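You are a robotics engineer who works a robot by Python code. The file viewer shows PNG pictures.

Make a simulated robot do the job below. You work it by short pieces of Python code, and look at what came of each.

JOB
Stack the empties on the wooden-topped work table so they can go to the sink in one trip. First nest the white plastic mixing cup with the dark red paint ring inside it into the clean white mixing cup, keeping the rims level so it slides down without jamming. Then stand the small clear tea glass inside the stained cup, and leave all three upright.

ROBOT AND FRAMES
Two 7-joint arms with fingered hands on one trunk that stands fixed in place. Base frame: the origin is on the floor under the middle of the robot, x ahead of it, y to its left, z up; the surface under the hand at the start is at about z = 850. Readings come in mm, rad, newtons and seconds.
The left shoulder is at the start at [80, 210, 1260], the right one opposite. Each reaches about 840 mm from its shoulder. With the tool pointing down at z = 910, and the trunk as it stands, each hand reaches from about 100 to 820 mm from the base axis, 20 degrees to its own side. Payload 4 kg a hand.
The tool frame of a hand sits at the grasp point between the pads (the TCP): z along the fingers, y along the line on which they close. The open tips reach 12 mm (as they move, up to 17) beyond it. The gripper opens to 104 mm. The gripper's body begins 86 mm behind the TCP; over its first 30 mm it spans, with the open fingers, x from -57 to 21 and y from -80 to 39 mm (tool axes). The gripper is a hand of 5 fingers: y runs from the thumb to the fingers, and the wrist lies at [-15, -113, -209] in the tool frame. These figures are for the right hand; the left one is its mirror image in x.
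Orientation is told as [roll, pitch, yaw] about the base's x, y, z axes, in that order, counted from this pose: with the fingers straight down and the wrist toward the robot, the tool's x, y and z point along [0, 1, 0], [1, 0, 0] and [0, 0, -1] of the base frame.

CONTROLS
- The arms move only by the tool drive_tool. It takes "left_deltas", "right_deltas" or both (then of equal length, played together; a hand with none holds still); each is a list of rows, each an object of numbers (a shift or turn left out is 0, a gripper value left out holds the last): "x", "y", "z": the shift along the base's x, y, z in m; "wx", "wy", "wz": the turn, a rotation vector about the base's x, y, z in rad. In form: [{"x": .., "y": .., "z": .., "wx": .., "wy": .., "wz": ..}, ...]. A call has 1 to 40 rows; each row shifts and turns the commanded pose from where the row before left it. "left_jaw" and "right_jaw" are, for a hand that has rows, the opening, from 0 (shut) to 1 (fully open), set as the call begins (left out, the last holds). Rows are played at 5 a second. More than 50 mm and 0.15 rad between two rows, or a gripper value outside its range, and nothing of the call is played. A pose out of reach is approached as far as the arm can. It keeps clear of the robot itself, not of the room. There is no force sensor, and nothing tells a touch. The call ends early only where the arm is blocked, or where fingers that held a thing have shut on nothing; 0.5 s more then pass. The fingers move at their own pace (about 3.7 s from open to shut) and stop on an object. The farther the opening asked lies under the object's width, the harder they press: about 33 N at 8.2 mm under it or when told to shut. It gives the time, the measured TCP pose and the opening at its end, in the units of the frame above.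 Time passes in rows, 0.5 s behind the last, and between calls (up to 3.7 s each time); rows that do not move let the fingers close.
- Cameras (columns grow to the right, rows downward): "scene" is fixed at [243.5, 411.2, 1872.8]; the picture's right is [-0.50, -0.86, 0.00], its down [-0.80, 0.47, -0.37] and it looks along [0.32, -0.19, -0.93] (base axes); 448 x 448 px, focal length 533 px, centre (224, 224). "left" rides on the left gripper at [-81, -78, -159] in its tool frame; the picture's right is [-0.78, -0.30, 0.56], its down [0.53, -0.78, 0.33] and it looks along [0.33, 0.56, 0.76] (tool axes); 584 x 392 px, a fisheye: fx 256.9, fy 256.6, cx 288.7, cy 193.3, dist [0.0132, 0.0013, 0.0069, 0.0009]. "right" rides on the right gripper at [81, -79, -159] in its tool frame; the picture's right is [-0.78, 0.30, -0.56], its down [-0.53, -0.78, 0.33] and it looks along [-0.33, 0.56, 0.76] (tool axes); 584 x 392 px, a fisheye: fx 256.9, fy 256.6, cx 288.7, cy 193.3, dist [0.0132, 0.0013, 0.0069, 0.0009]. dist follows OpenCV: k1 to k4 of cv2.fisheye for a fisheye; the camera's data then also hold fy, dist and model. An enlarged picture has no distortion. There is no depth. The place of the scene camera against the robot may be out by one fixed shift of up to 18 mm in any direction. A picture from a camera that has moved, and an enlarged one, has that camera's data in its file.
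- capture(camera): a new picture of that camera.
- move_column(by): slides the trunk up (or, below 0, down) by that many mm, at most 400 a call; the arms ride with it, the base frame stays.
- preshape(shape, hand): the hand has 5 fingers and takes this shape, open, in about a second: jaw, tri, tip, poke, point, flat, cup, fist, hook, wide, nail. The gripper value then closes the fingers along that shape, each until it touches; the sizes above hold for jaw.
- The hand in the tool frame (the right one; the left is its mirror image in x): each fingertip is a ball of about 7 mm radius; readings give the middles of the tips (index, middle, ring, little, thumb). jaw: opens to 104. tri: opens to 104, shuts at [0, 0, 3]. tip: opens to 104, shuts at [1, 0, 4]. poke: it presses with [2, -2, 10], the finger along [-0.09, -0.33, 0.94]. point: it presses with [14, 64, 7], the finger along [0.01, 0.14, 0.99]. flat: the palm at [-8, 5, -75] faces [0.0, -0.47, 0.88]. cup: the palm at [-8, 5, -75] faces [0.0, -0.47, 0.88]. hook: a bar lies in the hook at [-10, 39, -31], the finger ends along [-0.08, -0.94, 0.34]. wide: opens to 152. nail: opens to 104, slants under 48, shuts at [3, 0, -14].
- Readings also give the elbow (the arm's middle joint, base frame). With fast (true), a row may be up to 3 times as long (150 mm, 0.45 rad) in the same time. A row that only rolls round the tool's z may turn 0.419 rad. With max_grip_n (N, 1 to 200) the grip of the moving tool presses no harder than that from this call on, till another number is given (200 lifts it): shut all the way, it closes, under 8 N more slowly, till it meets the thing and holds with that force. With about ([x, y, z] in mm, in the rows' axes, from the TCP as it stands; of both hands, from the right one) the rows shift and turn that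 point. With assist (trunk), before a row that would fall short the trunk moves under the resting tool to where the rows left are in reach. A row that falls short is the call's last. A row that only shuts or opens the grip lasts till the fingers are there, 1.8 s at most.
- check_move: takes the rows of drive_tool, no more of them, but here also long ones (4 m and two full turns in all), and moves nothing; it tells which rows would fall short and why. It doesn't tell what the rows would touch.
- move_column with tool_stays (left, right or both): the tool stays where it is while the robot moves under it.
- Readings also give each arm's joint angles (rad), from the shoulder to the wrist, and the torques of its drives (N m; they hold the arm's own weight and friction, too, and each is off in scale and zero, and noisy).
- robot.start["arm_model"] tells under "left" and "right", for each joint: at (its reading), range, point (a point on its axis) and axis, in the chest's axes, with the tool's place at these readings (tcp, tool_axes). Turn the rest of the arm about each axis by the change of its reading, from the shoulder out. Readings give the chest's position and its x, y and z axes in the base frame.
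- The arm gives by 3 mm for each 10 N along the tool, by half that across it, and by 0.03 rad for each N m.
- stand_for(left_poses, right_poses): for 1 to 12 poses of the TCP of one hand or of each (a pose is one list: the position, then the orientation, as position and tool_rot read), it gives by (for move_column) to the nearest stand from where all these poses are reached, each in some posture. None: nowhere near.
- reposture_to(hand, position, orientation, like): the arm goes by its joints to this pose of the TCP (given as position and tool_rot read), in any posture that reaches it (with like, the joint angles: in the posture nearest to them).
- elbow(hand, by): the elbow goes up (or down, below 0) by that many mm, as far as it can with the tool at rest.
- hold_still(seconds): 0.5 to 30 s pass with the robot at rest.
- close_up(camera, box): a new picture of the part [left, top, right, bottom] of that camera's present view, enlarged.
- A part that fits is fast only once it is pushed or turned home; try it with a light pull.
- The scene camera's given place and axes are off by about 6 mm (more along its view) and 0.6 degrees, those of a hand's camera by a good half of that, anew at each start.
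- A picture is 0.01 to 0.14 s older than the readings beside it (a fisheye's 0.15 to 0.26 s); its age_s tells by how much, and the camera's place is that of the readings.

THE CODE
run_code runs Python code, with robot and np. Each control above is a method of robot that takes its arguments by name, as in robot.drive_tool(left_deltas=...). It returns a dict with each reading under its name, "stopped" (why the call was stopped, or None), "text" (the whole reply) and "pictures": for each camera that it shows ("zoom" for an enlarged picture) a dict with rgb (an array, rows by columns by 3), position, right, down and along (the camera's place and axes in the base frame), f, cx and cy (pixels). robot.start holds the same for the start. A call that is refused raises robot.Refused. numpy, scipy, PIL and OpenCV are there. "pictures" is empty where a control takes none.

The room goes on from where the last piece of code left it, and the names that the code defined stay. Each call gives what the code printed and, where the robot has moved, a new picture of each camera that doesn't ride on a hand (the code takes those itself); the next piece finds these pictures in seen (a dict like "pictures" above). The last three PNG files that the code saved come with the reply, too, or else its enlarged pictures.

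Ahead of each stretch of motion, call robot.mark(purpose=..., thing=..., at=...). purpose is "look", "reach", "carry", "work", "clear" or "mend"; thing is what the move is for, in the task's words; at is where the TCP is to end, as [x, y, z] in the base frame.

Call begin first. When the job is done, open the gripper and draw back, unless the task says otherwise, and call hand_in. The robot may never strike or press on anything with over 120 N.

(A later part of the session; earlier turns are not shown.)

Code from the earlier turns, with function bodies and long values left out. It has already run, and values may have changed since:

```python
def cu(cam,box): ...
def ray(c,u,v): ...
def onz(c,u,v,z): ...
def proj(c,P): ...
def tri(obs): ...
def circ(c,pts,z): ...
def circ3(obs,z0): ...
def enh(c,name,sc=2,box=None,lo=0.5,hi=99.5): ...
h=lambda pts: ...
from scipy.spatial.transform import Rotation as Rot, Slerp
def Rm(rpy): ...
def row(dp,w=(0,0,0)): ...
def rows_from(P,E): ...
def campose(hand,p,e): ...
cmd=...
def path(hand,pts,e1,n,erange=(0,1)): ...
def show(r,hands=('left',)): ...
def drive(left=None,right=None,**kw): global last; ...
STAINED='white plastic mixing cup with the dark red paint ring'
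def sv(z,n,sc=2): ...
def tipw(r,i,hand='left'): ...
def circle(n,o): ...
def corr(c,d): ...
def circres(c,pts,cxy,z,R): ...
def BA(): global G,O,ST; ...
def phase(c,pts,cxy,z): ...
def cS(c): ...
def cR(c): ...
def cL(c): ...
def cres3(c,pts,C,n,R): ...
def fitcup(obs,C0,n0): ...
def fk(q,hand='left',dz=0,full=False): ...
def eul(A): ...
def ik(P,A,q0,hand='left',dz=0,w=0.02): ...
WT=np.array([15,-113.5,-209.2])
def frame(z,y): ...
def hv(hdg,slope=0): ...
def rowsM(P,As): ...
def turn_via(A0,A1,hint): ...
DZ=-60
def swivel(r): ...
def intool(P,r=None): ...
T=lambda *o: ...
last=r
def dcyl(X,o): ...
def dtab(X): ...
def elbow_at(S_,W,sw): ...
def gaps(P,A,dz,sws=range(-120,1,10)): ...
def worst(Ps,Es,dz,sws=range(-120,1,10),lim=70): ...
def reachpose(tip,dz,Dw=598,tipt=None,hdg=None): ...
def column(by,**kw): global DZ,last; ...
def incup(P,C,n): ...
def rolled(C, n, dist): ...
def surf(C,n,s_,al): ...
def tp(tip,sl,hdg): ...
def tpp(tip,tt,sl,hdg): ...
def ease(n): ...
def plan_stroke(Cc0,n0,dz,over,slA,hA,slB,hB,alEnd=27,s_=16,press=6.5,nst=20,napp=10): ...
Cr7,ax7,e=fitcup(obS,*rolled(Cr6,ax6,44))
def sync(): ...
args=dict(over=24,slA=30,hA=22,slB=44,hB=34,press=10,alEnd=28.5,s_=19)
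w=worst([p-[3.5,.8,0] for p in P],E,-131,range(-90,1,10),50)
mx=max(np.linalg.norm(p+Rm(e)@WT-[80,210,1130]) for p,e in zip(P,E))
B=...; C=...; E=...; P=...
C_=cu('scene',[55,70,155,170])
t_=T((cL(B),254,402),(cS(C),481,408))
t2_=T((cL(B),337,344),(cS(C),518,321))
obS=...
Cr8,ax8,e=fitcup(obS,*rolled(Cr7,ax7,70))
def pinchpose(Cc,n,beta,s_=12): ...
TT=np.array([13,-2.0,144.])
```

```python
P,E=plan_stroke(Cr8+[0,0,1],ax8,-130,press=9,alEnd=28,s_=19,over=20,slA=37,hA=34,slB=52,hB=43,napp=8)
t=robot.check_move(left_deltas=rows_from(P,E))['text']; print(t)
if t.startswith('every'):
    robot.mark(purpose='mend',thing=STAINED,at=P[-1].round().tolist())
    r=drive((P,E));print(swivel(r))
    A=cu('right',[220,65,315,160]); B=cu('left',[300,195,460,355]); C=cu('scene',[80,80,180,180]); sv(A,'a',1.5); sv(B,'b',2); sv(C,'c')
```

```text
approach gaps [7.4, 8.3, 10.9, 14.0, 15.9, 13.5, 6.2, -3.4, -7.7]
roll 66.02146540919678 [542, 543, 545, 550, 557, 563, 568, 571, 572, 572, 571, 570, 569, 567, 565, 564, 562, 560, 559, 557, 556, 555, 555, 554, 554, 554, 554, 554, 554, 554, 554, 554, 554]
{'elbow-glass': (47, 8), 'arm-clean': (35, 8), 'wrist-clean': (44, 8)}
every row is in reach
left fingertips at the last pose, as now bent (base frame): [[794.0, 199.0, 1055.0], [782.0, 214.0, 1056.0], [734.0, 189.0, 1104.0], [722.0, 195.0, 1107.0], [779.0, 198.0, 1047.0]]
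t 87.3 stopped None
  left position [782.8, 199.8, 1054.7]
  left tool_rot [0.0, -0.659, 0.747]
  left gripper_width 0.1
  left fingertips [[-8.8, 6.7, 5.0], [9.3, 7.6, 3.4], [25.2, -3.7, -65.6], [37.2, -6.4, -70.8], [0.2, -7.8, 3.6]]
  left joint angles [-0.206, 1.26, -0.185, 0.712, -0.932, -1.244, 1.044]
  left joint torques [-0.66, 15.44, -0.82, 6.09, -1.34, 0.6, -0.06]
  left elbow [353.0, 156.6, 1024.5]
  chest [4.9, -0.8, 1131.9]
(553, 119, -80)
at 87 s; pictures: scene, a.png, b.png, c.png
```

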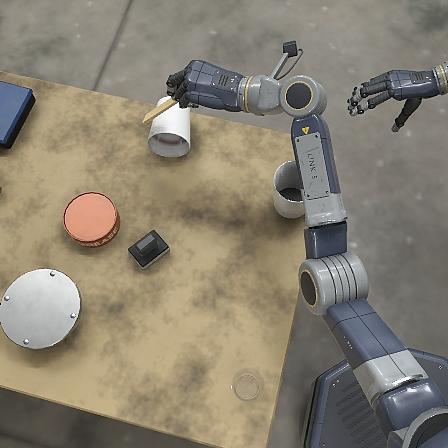

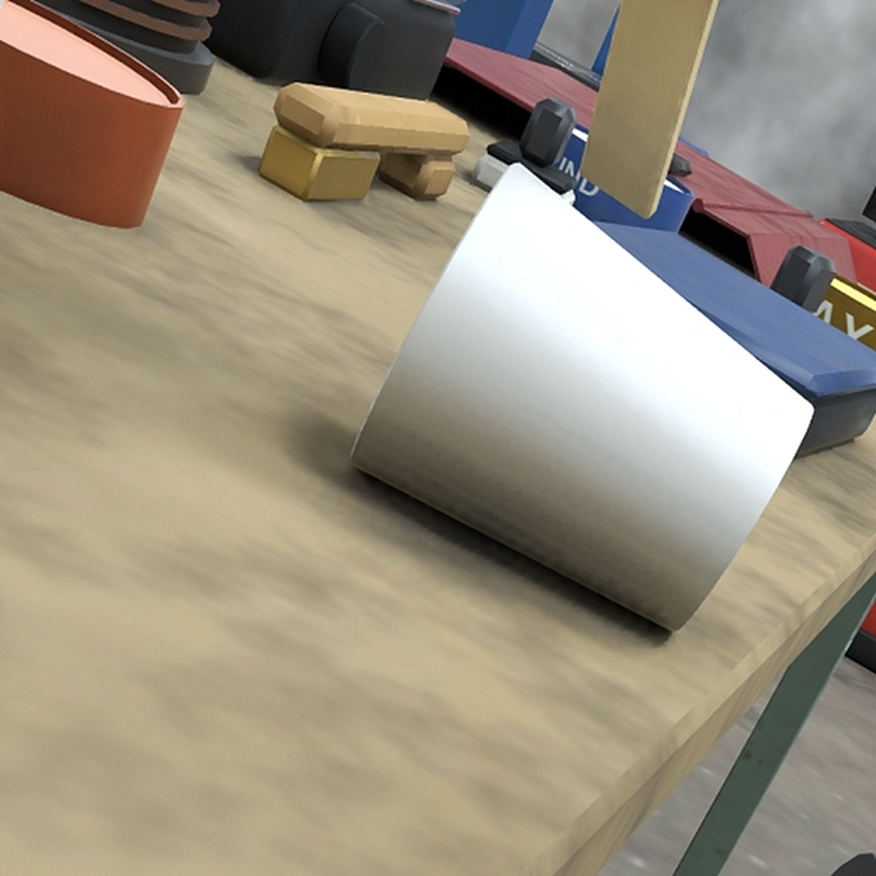

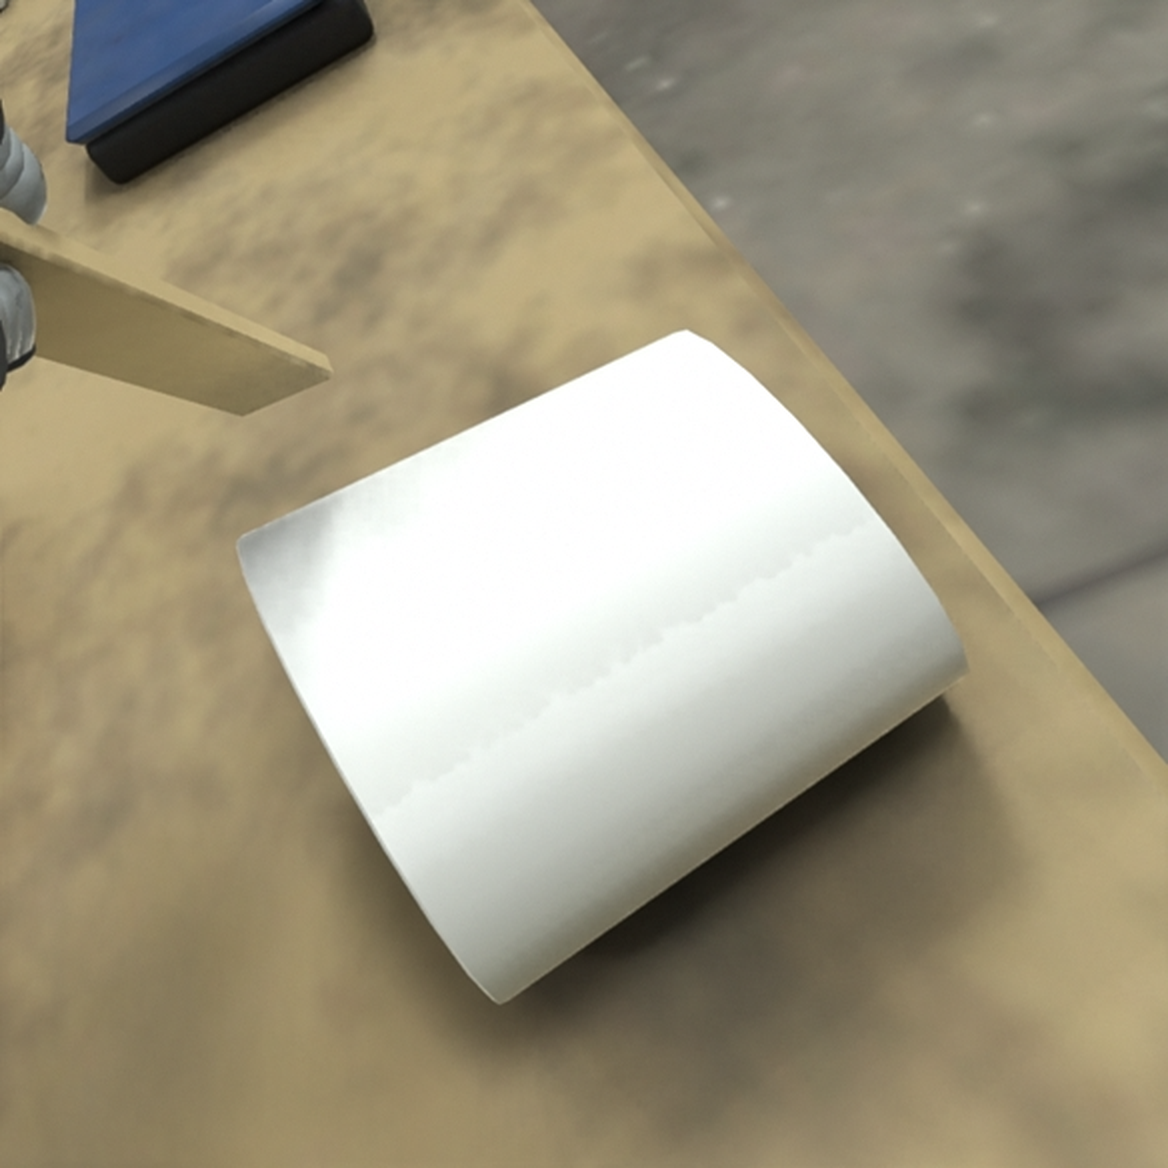

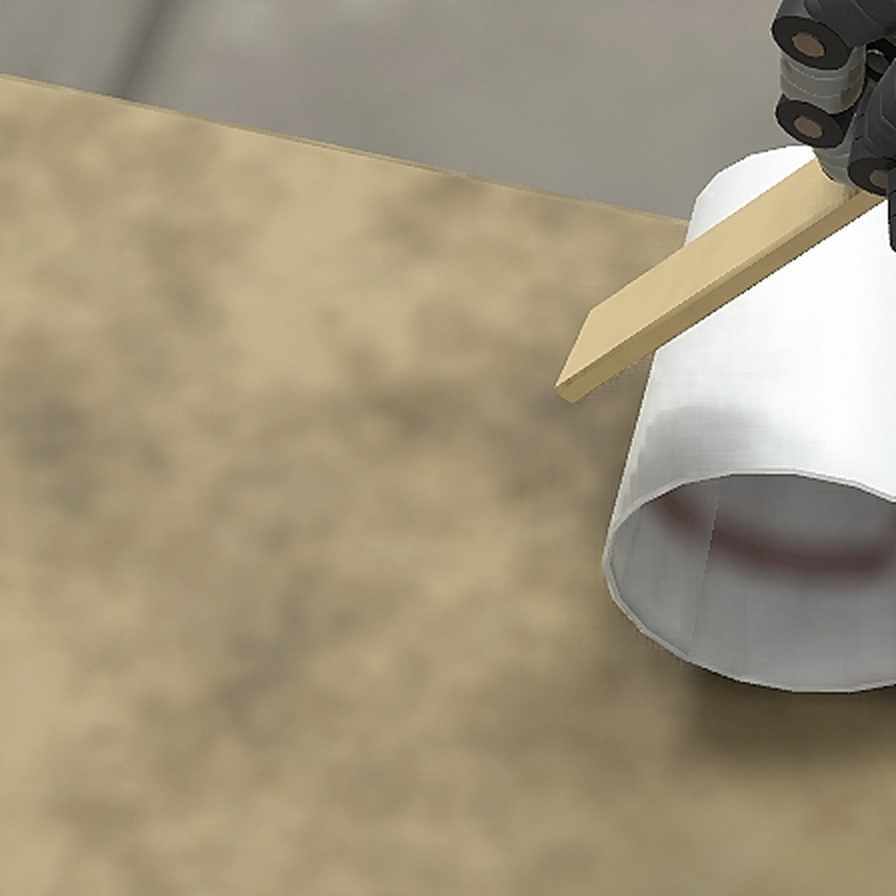

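```python
S5=robot.capture(camera='scene')['pictures']['scene'];sv(S5,'a')
L7=robot.capture(camera='left')['pictures']['left']; R7=robot.capture(camera='right')['pictures']['right']; sv(L7,'b'); sv(R7,'c')
```

```text
at 87 s; pictures: a.png, b.png, c.png
```

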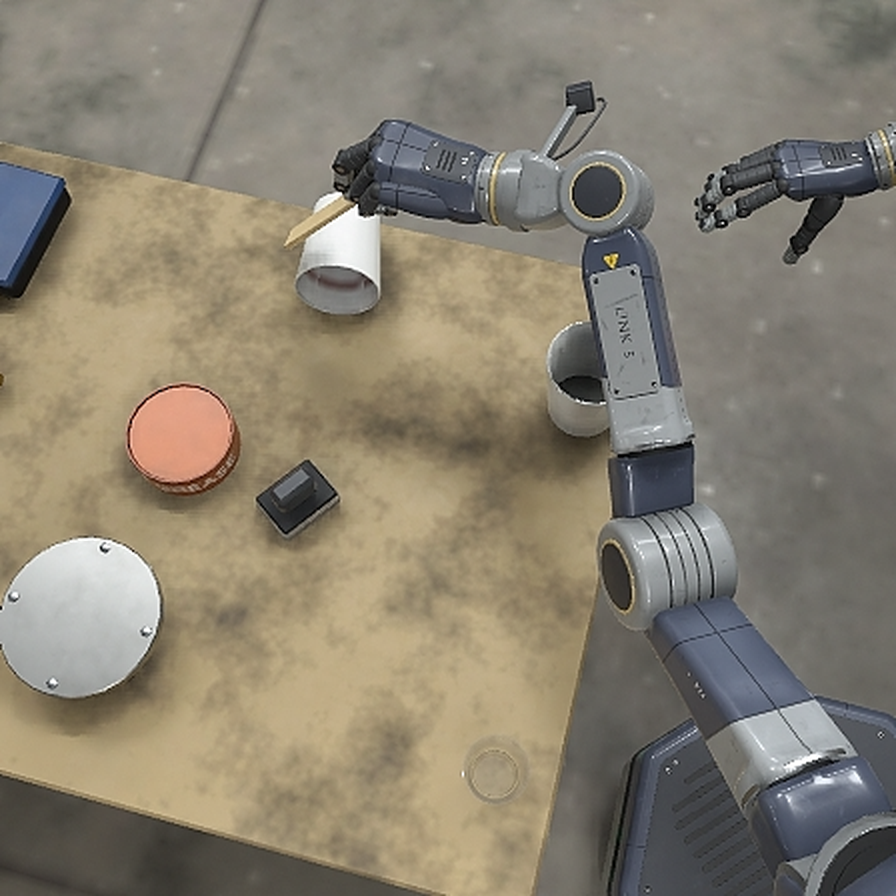

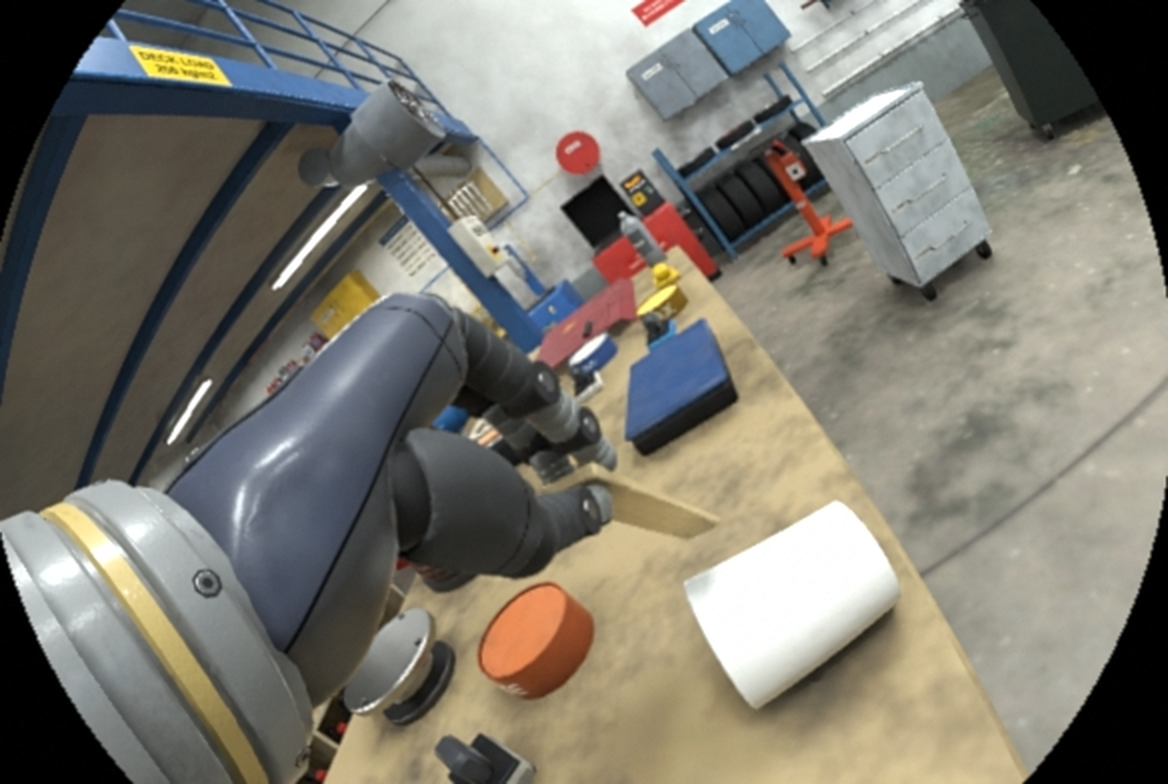

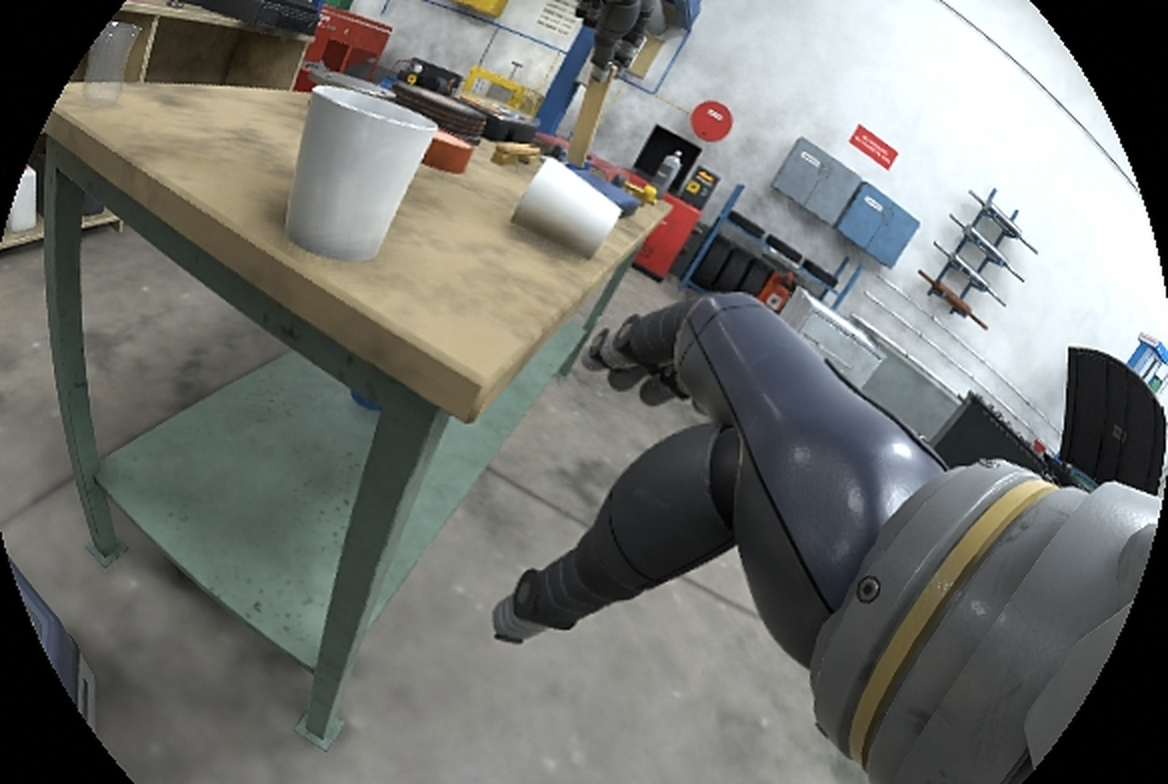

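```python
sav=cmd['left'];cmd['left']=[sav[0]+[0,0,100],sav[1]]
eP=(0,-(np.pi/2-np.radians(3)),np.radians(44));Ppark=np.array([427.5,105.5,855.5])
a=path('left',[(620,190,1170),(450,120,1080),Ppark+[0,0,90],Ppark+[0,0,14]],eP,26,erange=(0.1,0.9));cmd['left']=sav
print(worst(*a,-30,range(-130,1,10)));print(max(np.linalg.norm(np.diff(a[0],axis=0),axis=1)))
print([ (p+Rm(e)@TT).round().tolist() for p,e in zip(*a)][::2])
t=robot.check_move(left_deltas=rows_from(*a)+[row((0,0,-15))])['text'];print(t)
```

```text
{'elbow-glass': (21, 16), 'elbow-table': (67, 17), 'arm-glass': (40, 16)}
33.85008884110163
[[838.0, 269.0, 1039.0], [830.0, 268.0, 1040.0], [806.0, 266.0, 1042.0], [769.0, 264.0, 1045.0], [724.0, 263.0, 1050.0], [674.0, 260.0, 1054.0], [623.0, 251.0, 1051.0], [577.0, 237.0, 1038.0], [542.0, 224.0, 1010.0], [529.0, 219.0, 969.0], [524.0, 216.0, 928.0], [522.0, 215.0, 892.0], [522.0, 215.0, 868.0], [522.0, 215.0, 860.0]]
every row is in reach
left fingertips at the last pose, as now bent (base frame): [[437.0, 104.0, 762.0], [424.0, 116.0, 763.0], [362.0, 78.0, 755.0], [350.0, 84.0, 753.0], [429.0, 108.0, 747.0]]
at 87 s; pictures: scene
```

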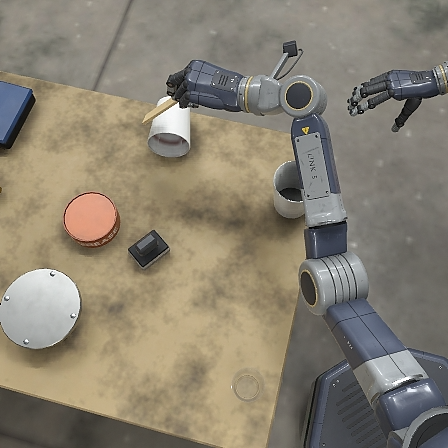

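```python
robot.mark(purpose='mend',thing='wooden stirrer',at=[427,105,854])
column(100);sync()
a=path('left',[(620,190,1170),(450,120,1080),Ppark+[0,0,90],Ppark+[0,0,0.5]],eP,28,erange=(0.1,0.88))
t=robot.check_move(left_deltas=rows_from(*a))['text'];print(t)
if t.startswith('every'):
    r=drive(a);print(swivel(r))
    A=cu('right',[50,85,150,185]); B=cu('left',[250,180,390,320]); C=cu('scene',[235,200,345,310]); sv(A,'a',1.5); sv(B,'b',1.5); sv(C,'c',2)
```

```text
t 89.1 stopped None
  left position [782.6, 200.0, 1154.3]
  left tool_rot [0.001, -0.659, 0.747]
  left gripper_width 0.1
  left fingertips [[-9.9, 6.5, 3.6], [9.3, 7.6, 3.4], [25.2, -3.7, -65.6], [37.2, -6.4, -70.8], [1.0, -8.9, 3.4]]
  left joint angles [-0.216, 1.257, -0.152, 0.712, -0.96, -1.234, 1.037]
  left joint torques [-0.58, 15.81, -1.21, 5.79, -1.35, 0.49, -0.03]
  left elbow [353.6, 151.0, 1119.1]
  chest [6.3, -0.8, 1230.5]
every row is in reach
left fingertips at the last pose, as now bent (base frame): [[438.0, 102.0, 862.0], [425.0, 116.0, 864.0], [363.0, 78.0, 856.0], [351.0, 84.0, 854.0], [429.0, 109.0, 847.0]]
t 95.8 stopped None
  left position [429.0, 106.7, 856.1]
  left tool_rot [-0.061, -1.523, 0.829]
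  left gripper_width 0.4
  left fingertips [[-8.5, 5.9, 4.0], [10.1, 8.1, 3.9], [25.2, -3.7, -65.6], [37.2, -6.4, -70.8], [1.0, -8.9, 3.4]]
  left joint angles [-1.038, 0.283, 0.213, 0.569, -2.077, -2.011, 2.176]
  left joint torques [-0.31, 6.49, -0.93, 4.8, -0.97, -0.5, -0.07]
  left elbow [110.6, 151.9, 936.0]
  chest [3.8, -0.5, 1230.4]
(566, 104, -96)
at 96 s; pictures: scene, a.png, b.png, c.png
```

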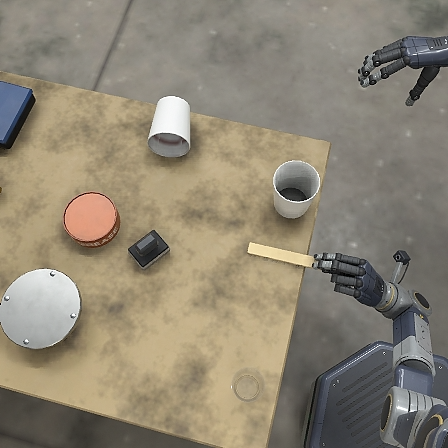

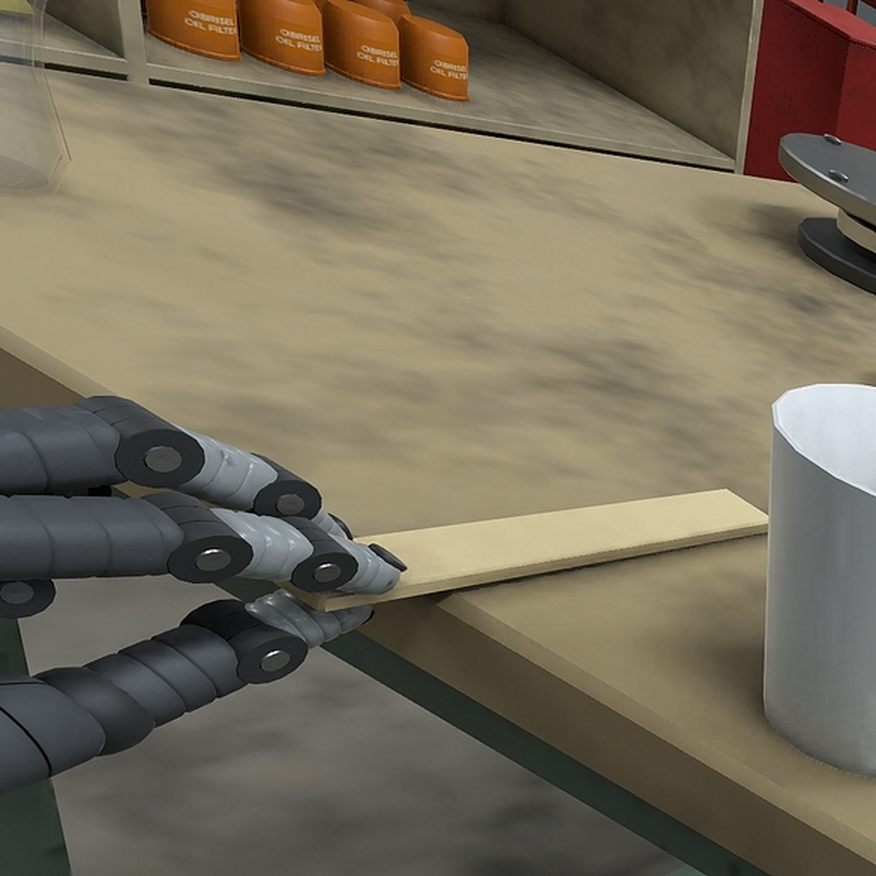

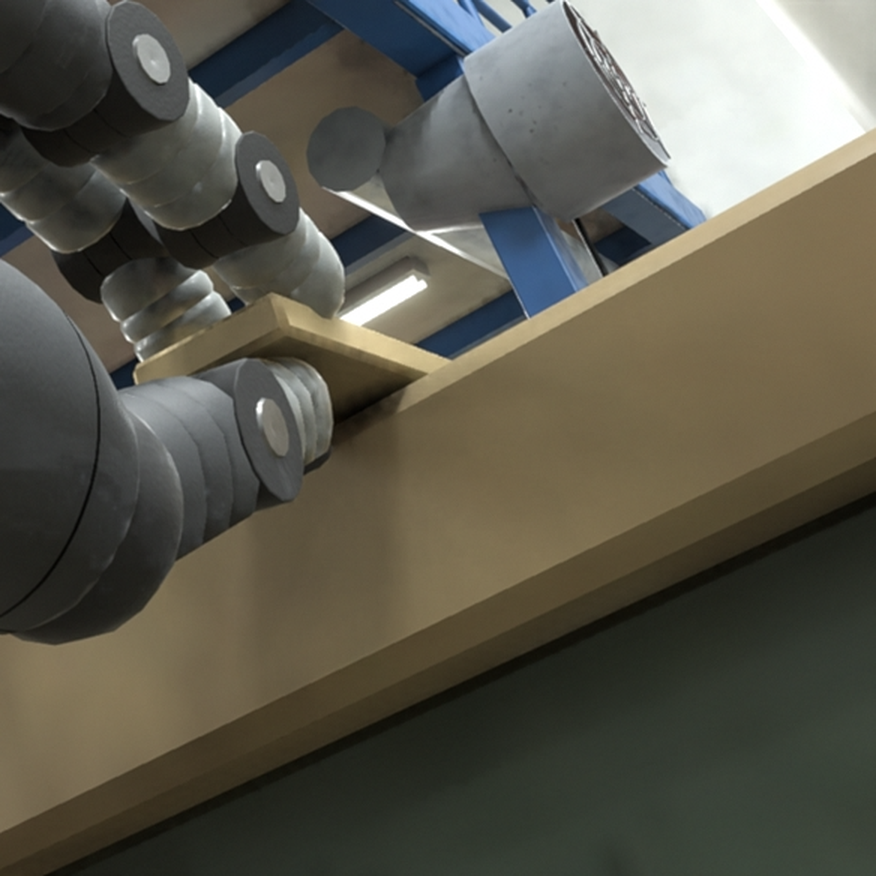

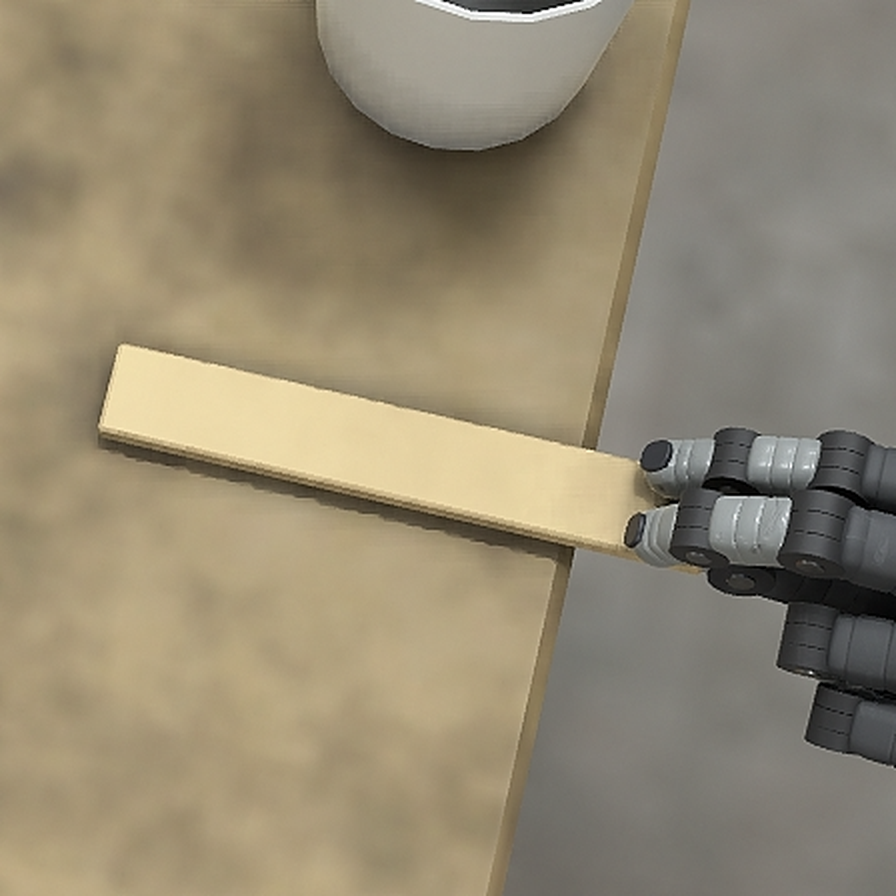

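```python
robot.mark(purpose='clear',thing='wooden stirrer',at=[406,85,857])
p0,e0=cmd['left'];bk=-hv(44,3)
P=[p0,p0+[0,0,-1.5],p0+[0,0,-1.5],p0+[0,0,-1.5],p0+[0,0,-1.5]]+[p0+[0,0,-1.5]+bk*32*k for k in ease(4)]
e1=np.array(e0)+[0,0.08,0]
r=drive((P,[e0]*5+[e0+(e1-e0)*k for k in ease(4)]),left_jaw=0.21)
A=cu('right',[225,105,300,180]); C=cu('scene',[130,88,210,168]); Cs=cu('scene',[235,200,345,310]); sv(A,'a',2); sv(C,'b',2); sv(Cs,'c',2)
```

```text
t 97.8 stopped None
  left position [404.1, 83.6, 857.3]
  left tool_rot [-0.047, -1.442, 0.813]
  left gripper_width 19.9
  left fingertips [[-8.6, 17.7, 4.1], [9.2, 18.0, 3.8], [25.3, -7.2, -55.6], [36.1, -7.7, -62.9], [0.2, -19.4, 2.5]]
  left joint angles [-1.26, 0.267, 0.351, 0.67, -2.018, -2.014, 2.101]
  left joint torques [-0.26, 6.19, -1.15, 5.19, -1.24, -0.64, -0.09]
  left elbow [92.4, 152.0, 938.3]
  chest [3.7, -0.6, 1230.8]
at 98 s; pictures: scene, a.png, b.png, c.png
```

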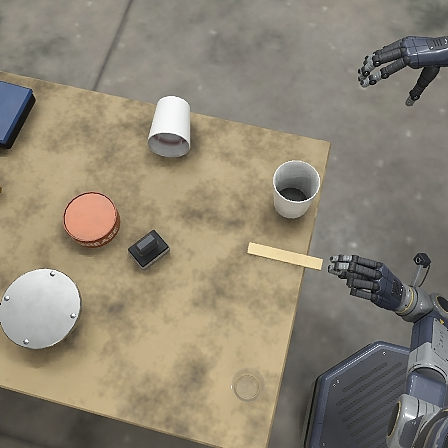

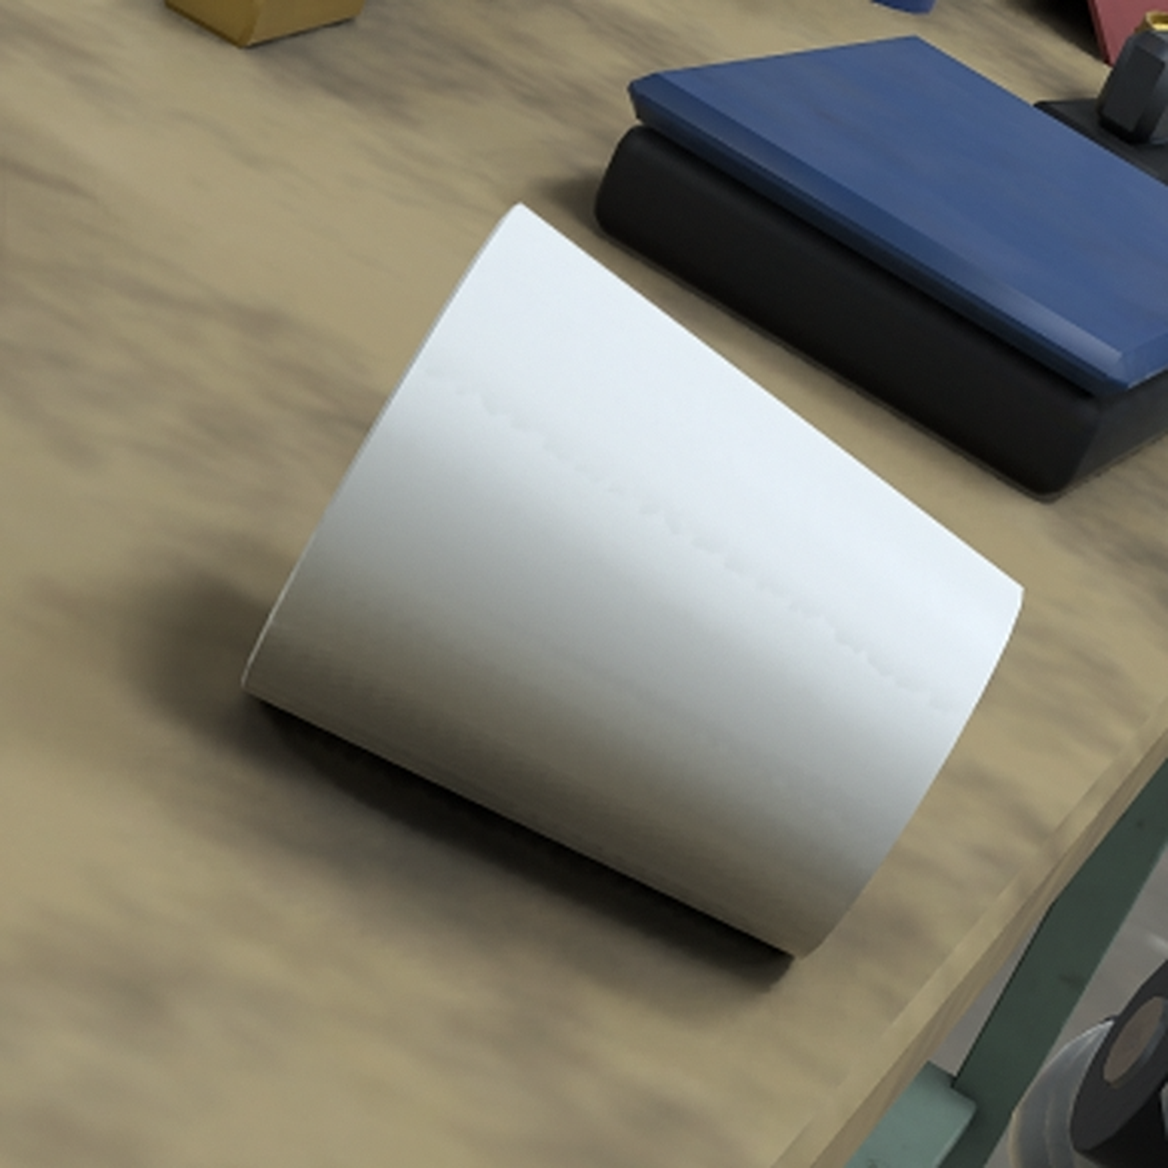

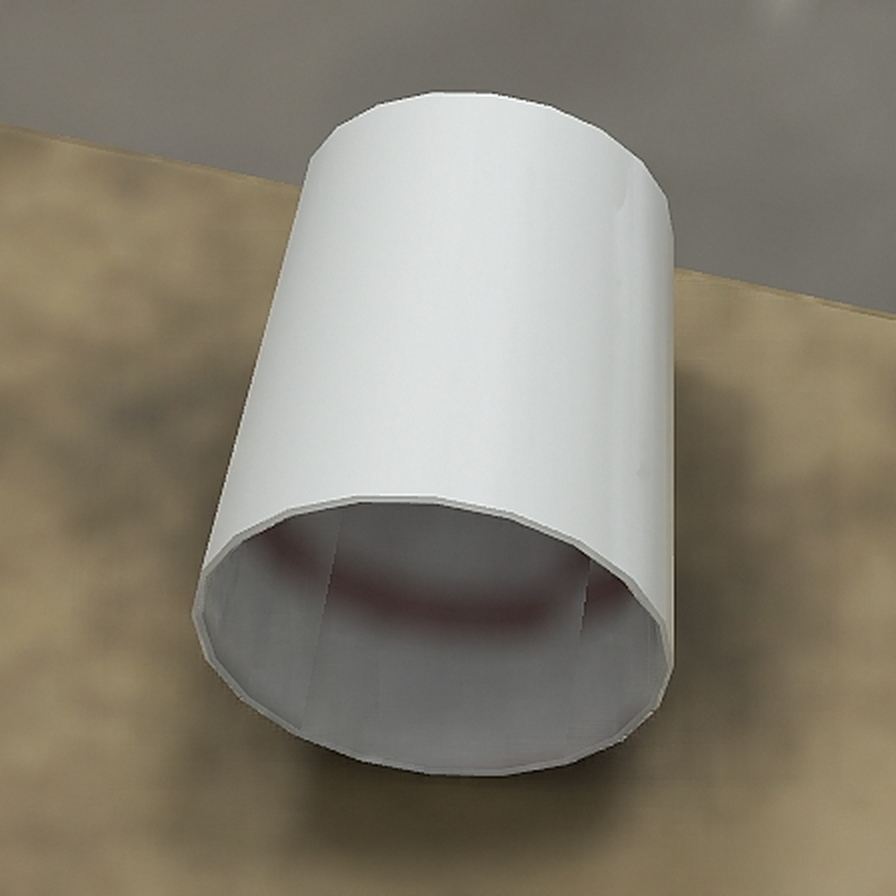

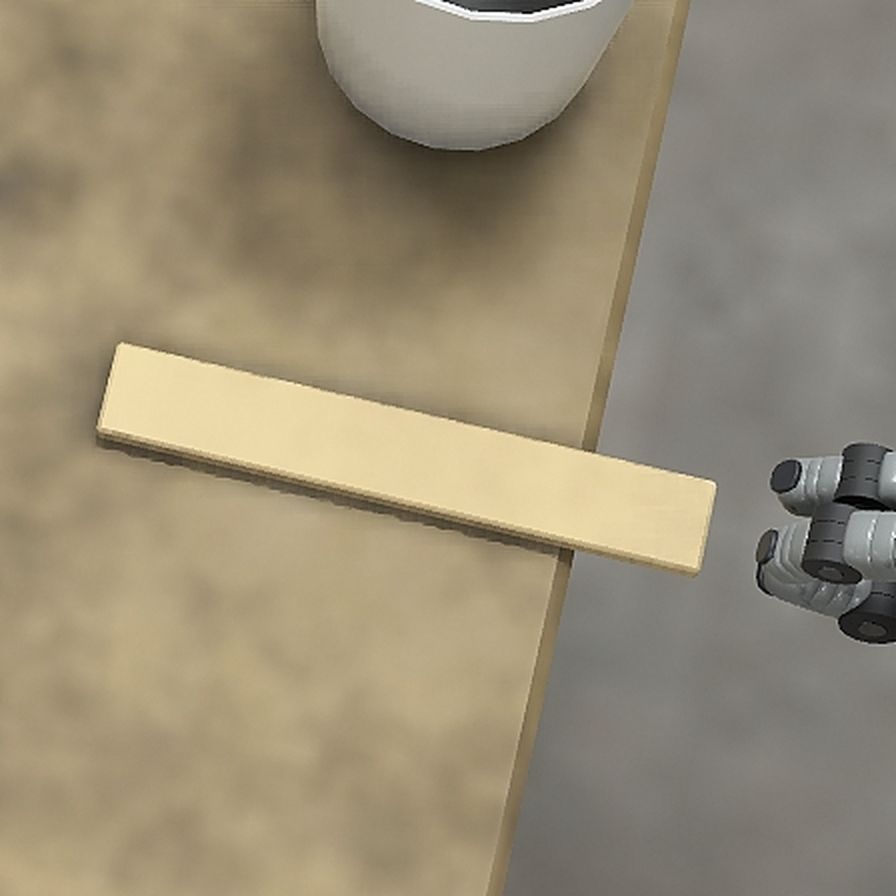

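```python
obS=[(cS(C),'rim',h([(201,571),(191,613),(203,657),(238,698),(292,733),(357,760),(430,774),(502,777),(569,766),(623,744),(660,708),(674,665),(665,619),(633,573),(583,540),(515,512),(437,497),(358,496),(288,509),(233,536)])),(cS(C),'base',h([(310,160),(336,126),(379,104),(433,93),(492,94),(549,106),(600,129),(641,160),(667,196)])),
(cR(A),'rim',h([(519,203),(500,228),(460,290),(410,372),(355,462),(305,552),(265,630),(243,683)])),(cR(A),'base',h([(1023,592),(1015,630),(990,688),(950,760),(908,828),(866,890),(830,937),(805,958)]))]
Cr9,ax9,e=fitcup(obS,*rolled(Cr8,ax8,140));print(Cr9.round(1),ax9.round(3),e,np.degrees(np.arctan2(ax9[1],ax9[0])))
stk=[onz(cS(Cs),u/2,v/2,855.7) for u,v in ((119,343),(96,428),(699,570),(717,481))];stk_far=(stk[0]+stk[1])/2;stk_near=(stk[2]+stk[3])/2;print(stk_near,stk_far,np.degrees(np.arctan2(*(stk_far-stk_near)[1::-1])))
def pathM(pts,A1,n,erange=(0,1),hand='left',start=None):
    sv_=cmd[hand]
    if start is not None: cmd[hand]=start
    e0=cmd[hand][1];P,E=path(hand,pts,e0+np.array([1.,0,0]),n,erange);cmd[hand]=sv_
    k=E[:,0]-e0[0];A0=Rm(e0);w=Rot.from_matrix(A1@A0.T).as_rotvec()
    return P,np.array([eul(Rot.from_rotvec(w*x).as_matrix()@A0) for x in k])
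def lim(a):
    R_=rows_from(*a);return round(max(np.linalg.norm([x['x'],x['y'],x['z']]) for x in R_)*1e3,1),round(max(np.linalg.norm([x['wx'],x['wy'],x['wz']]) for x in R_),3)
pg,Ag=pinchpose(Cr9,ax9,35,14);ppre=pg+40*ax9;print(pg,ppre,eul(Ag))
for dz in (-30,20):
    a=pathM([(405,90,1000),(500,170,1080),(670,240,1000),ppre],Ag,26,(0.08,0.8),start=[cmd['left'][0]+[0,0,dz+30],cmd['left'][1]])
    print(dz,lim(a),worst(*a,dz,range(-120,1,10)),worst([pg],[eul(Ag)],dz),np.linalg.norm(pg+Ag@WT-[80,210,1261+dz]))
    print(robot.check_move(left_deltas=rows_from(*a)+[row(-40*ax9)])['text'])
```

```text
[792.7 242.9 895. ] [-0.825  0.558  0.093] 0.6766110103779902 145.9458675485694
[422.94670691 102.40090033 855.7       ] [527.50792852 209.06655721 855.7       ] 45.570814051125716
[777.94845234 200.9405163  895.94008347] [744.95058005 223.24325109 899.64527518] [-0.86752522 -0.00814099  1.06406318]
-30 (np.float64(34.9), np.float64(0.164)) {'elbow-glass': (10, 21), 'elbow-table': (63, 13), 'arm-glass': (27, 21), 'arm-clean': (64, 26), 'wrist-clean': (51, 26), 'hand-clean': (63, 26), 'hand-table': (56, 26)} {'elbow-glass': (36, 0), 'arm-glass': (55, 0), 'arm-clean': (42, 0), 'wrist-clean': (31, 0), 'hand-clean': (46, 0), 'hand-table': (53, 0)} 538.652940452533
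every row is in reach
left fingertips at the last pose, as now bent (base frame): [[794.0, 214.0, 900.0], [784.0, 219.0, 887.0], [723.0, 224.0, 914.0], [712.0, 229.0, 909.0], [771.0, 184.0, 894.0]]
20 (np.float64(32.1), np.float64(0.164)) {'elbow-glass': (50, 20), 'arm-glass': (64, 20), 'arm-clean': (64, 26), 'wrist-clean': (51, 26), 'hand-clean': (63, 26), 'hand-table': (56, 26)} {'arm-clean': (44, 0), 'wrist-clean': (31, 0), 'hand-clean': (46, 0), 'hand-table': (53, 0)} 560.2326183038865
every row is in reach
left fingertips at the last pose, as now bent (base frame): [[794.0, 214.0, 850.0], [784.0, 219.0, 837.0], [723.0, 224.0, 864.0], [712.0, 229.0, 859.0], [771.0, 184.0, 844.0]]
at 98 s; pictures: scene
```

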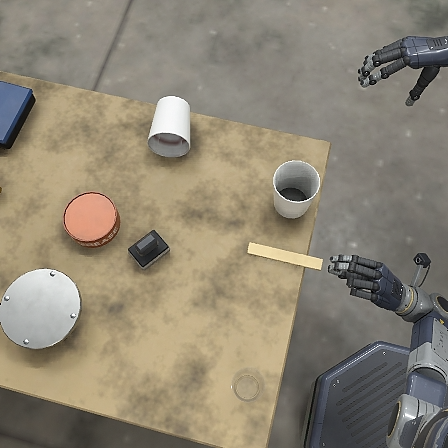

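```python
robot.mark(purpose='mend',thing=STAINED,at=ppre.round().tolist())
column(50);sync()
a=pathM([(405,90,1000),(500,170,1080),(670,240,1000),ppre],Ag,28,(0.06,0.85))
t=robot.check_move(left_deltas=rows_from(*a))['text'];print(t,lim(a),worst(*a,DZ))
if t.startswith('every'):
    r=drive(a);print(swivel(r))
    A=cu('right',[190,100,290,200]); B=cu('left',[255,125,425,295]); C=cu('scene',[130,88,230,188]); sv(A,'a',2); sv(B,'b',2); sv(C,'c',2)
```

```text
t 99.0 stopped None
  left position [405.1, 83.9, 905.5]
  left tool_rot [-0.053, -1.442, 0.817]
  left gripper_width 19.9
  left fingertips [[-8.6, 17.7, 4.1], [9.2, 18.0, 3.8], [25.3, -7.2, -55.6], [36.1, -7.7, -62.9], [0.2, -19.4, 2.5]]
  left joint angles [-1.264, 0.267, 0.36, 0.668, -2.023, -2.012, 2.103]
  left joint torques [-0.44, 5.62, -1.57, 5.54, -1.11, -0.51, -0.06]
  left elbow [91.6, 149.2, 986.8]
  chest [2.0, -0.6, 1280.0]
every row is in reach
left fingertips at the last pose, as now bent (base frame): [[760.0, 235.0, 905.0], [750.0, 240.0, 892.0], [689.0, 245.0, 918.0], [678.0, 250.0, 914.0], [737.0, 205.0, 899.0]] (np.float64(29.9), np.float64(0.14)) {'elbow-glass': (50, 22), 'arm-glass': (64, 22), 'arm-clean': (64, 28), 'wrist-clean': (51, 28), 'hand-clean': (63, 28), 'hand-table': (56, 28)}
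t 105.5 stopped None
  left position [745.0, 222.6, 900.7]
  left tool_rot [-0.863, -0.012, 1.061]
  left gripper_width 19.9
  left fingertips [[-8.6, 17.7, 4.1], [9.2, 18.0, 3.8], [25.3, -7.2, -55.6], [36.1, -7.7, -62.9], [0.2, -19.4, 2.5]]
  left joint angles [-0.363, 0.705, 0.778, 0.892, -0.597, -0.419, 1.227]
  left joint torques [-0.68, 11.78, -2.75, 6.73, -0.37, 1.13, -0.08]
  left elbow [246.8, 128.6, 1044.1]
  chest [4.3, 1.0, 1281.6]
(529, 149, -122)
at 106 s; pictures: scene, a.png, b.png, c.png
```

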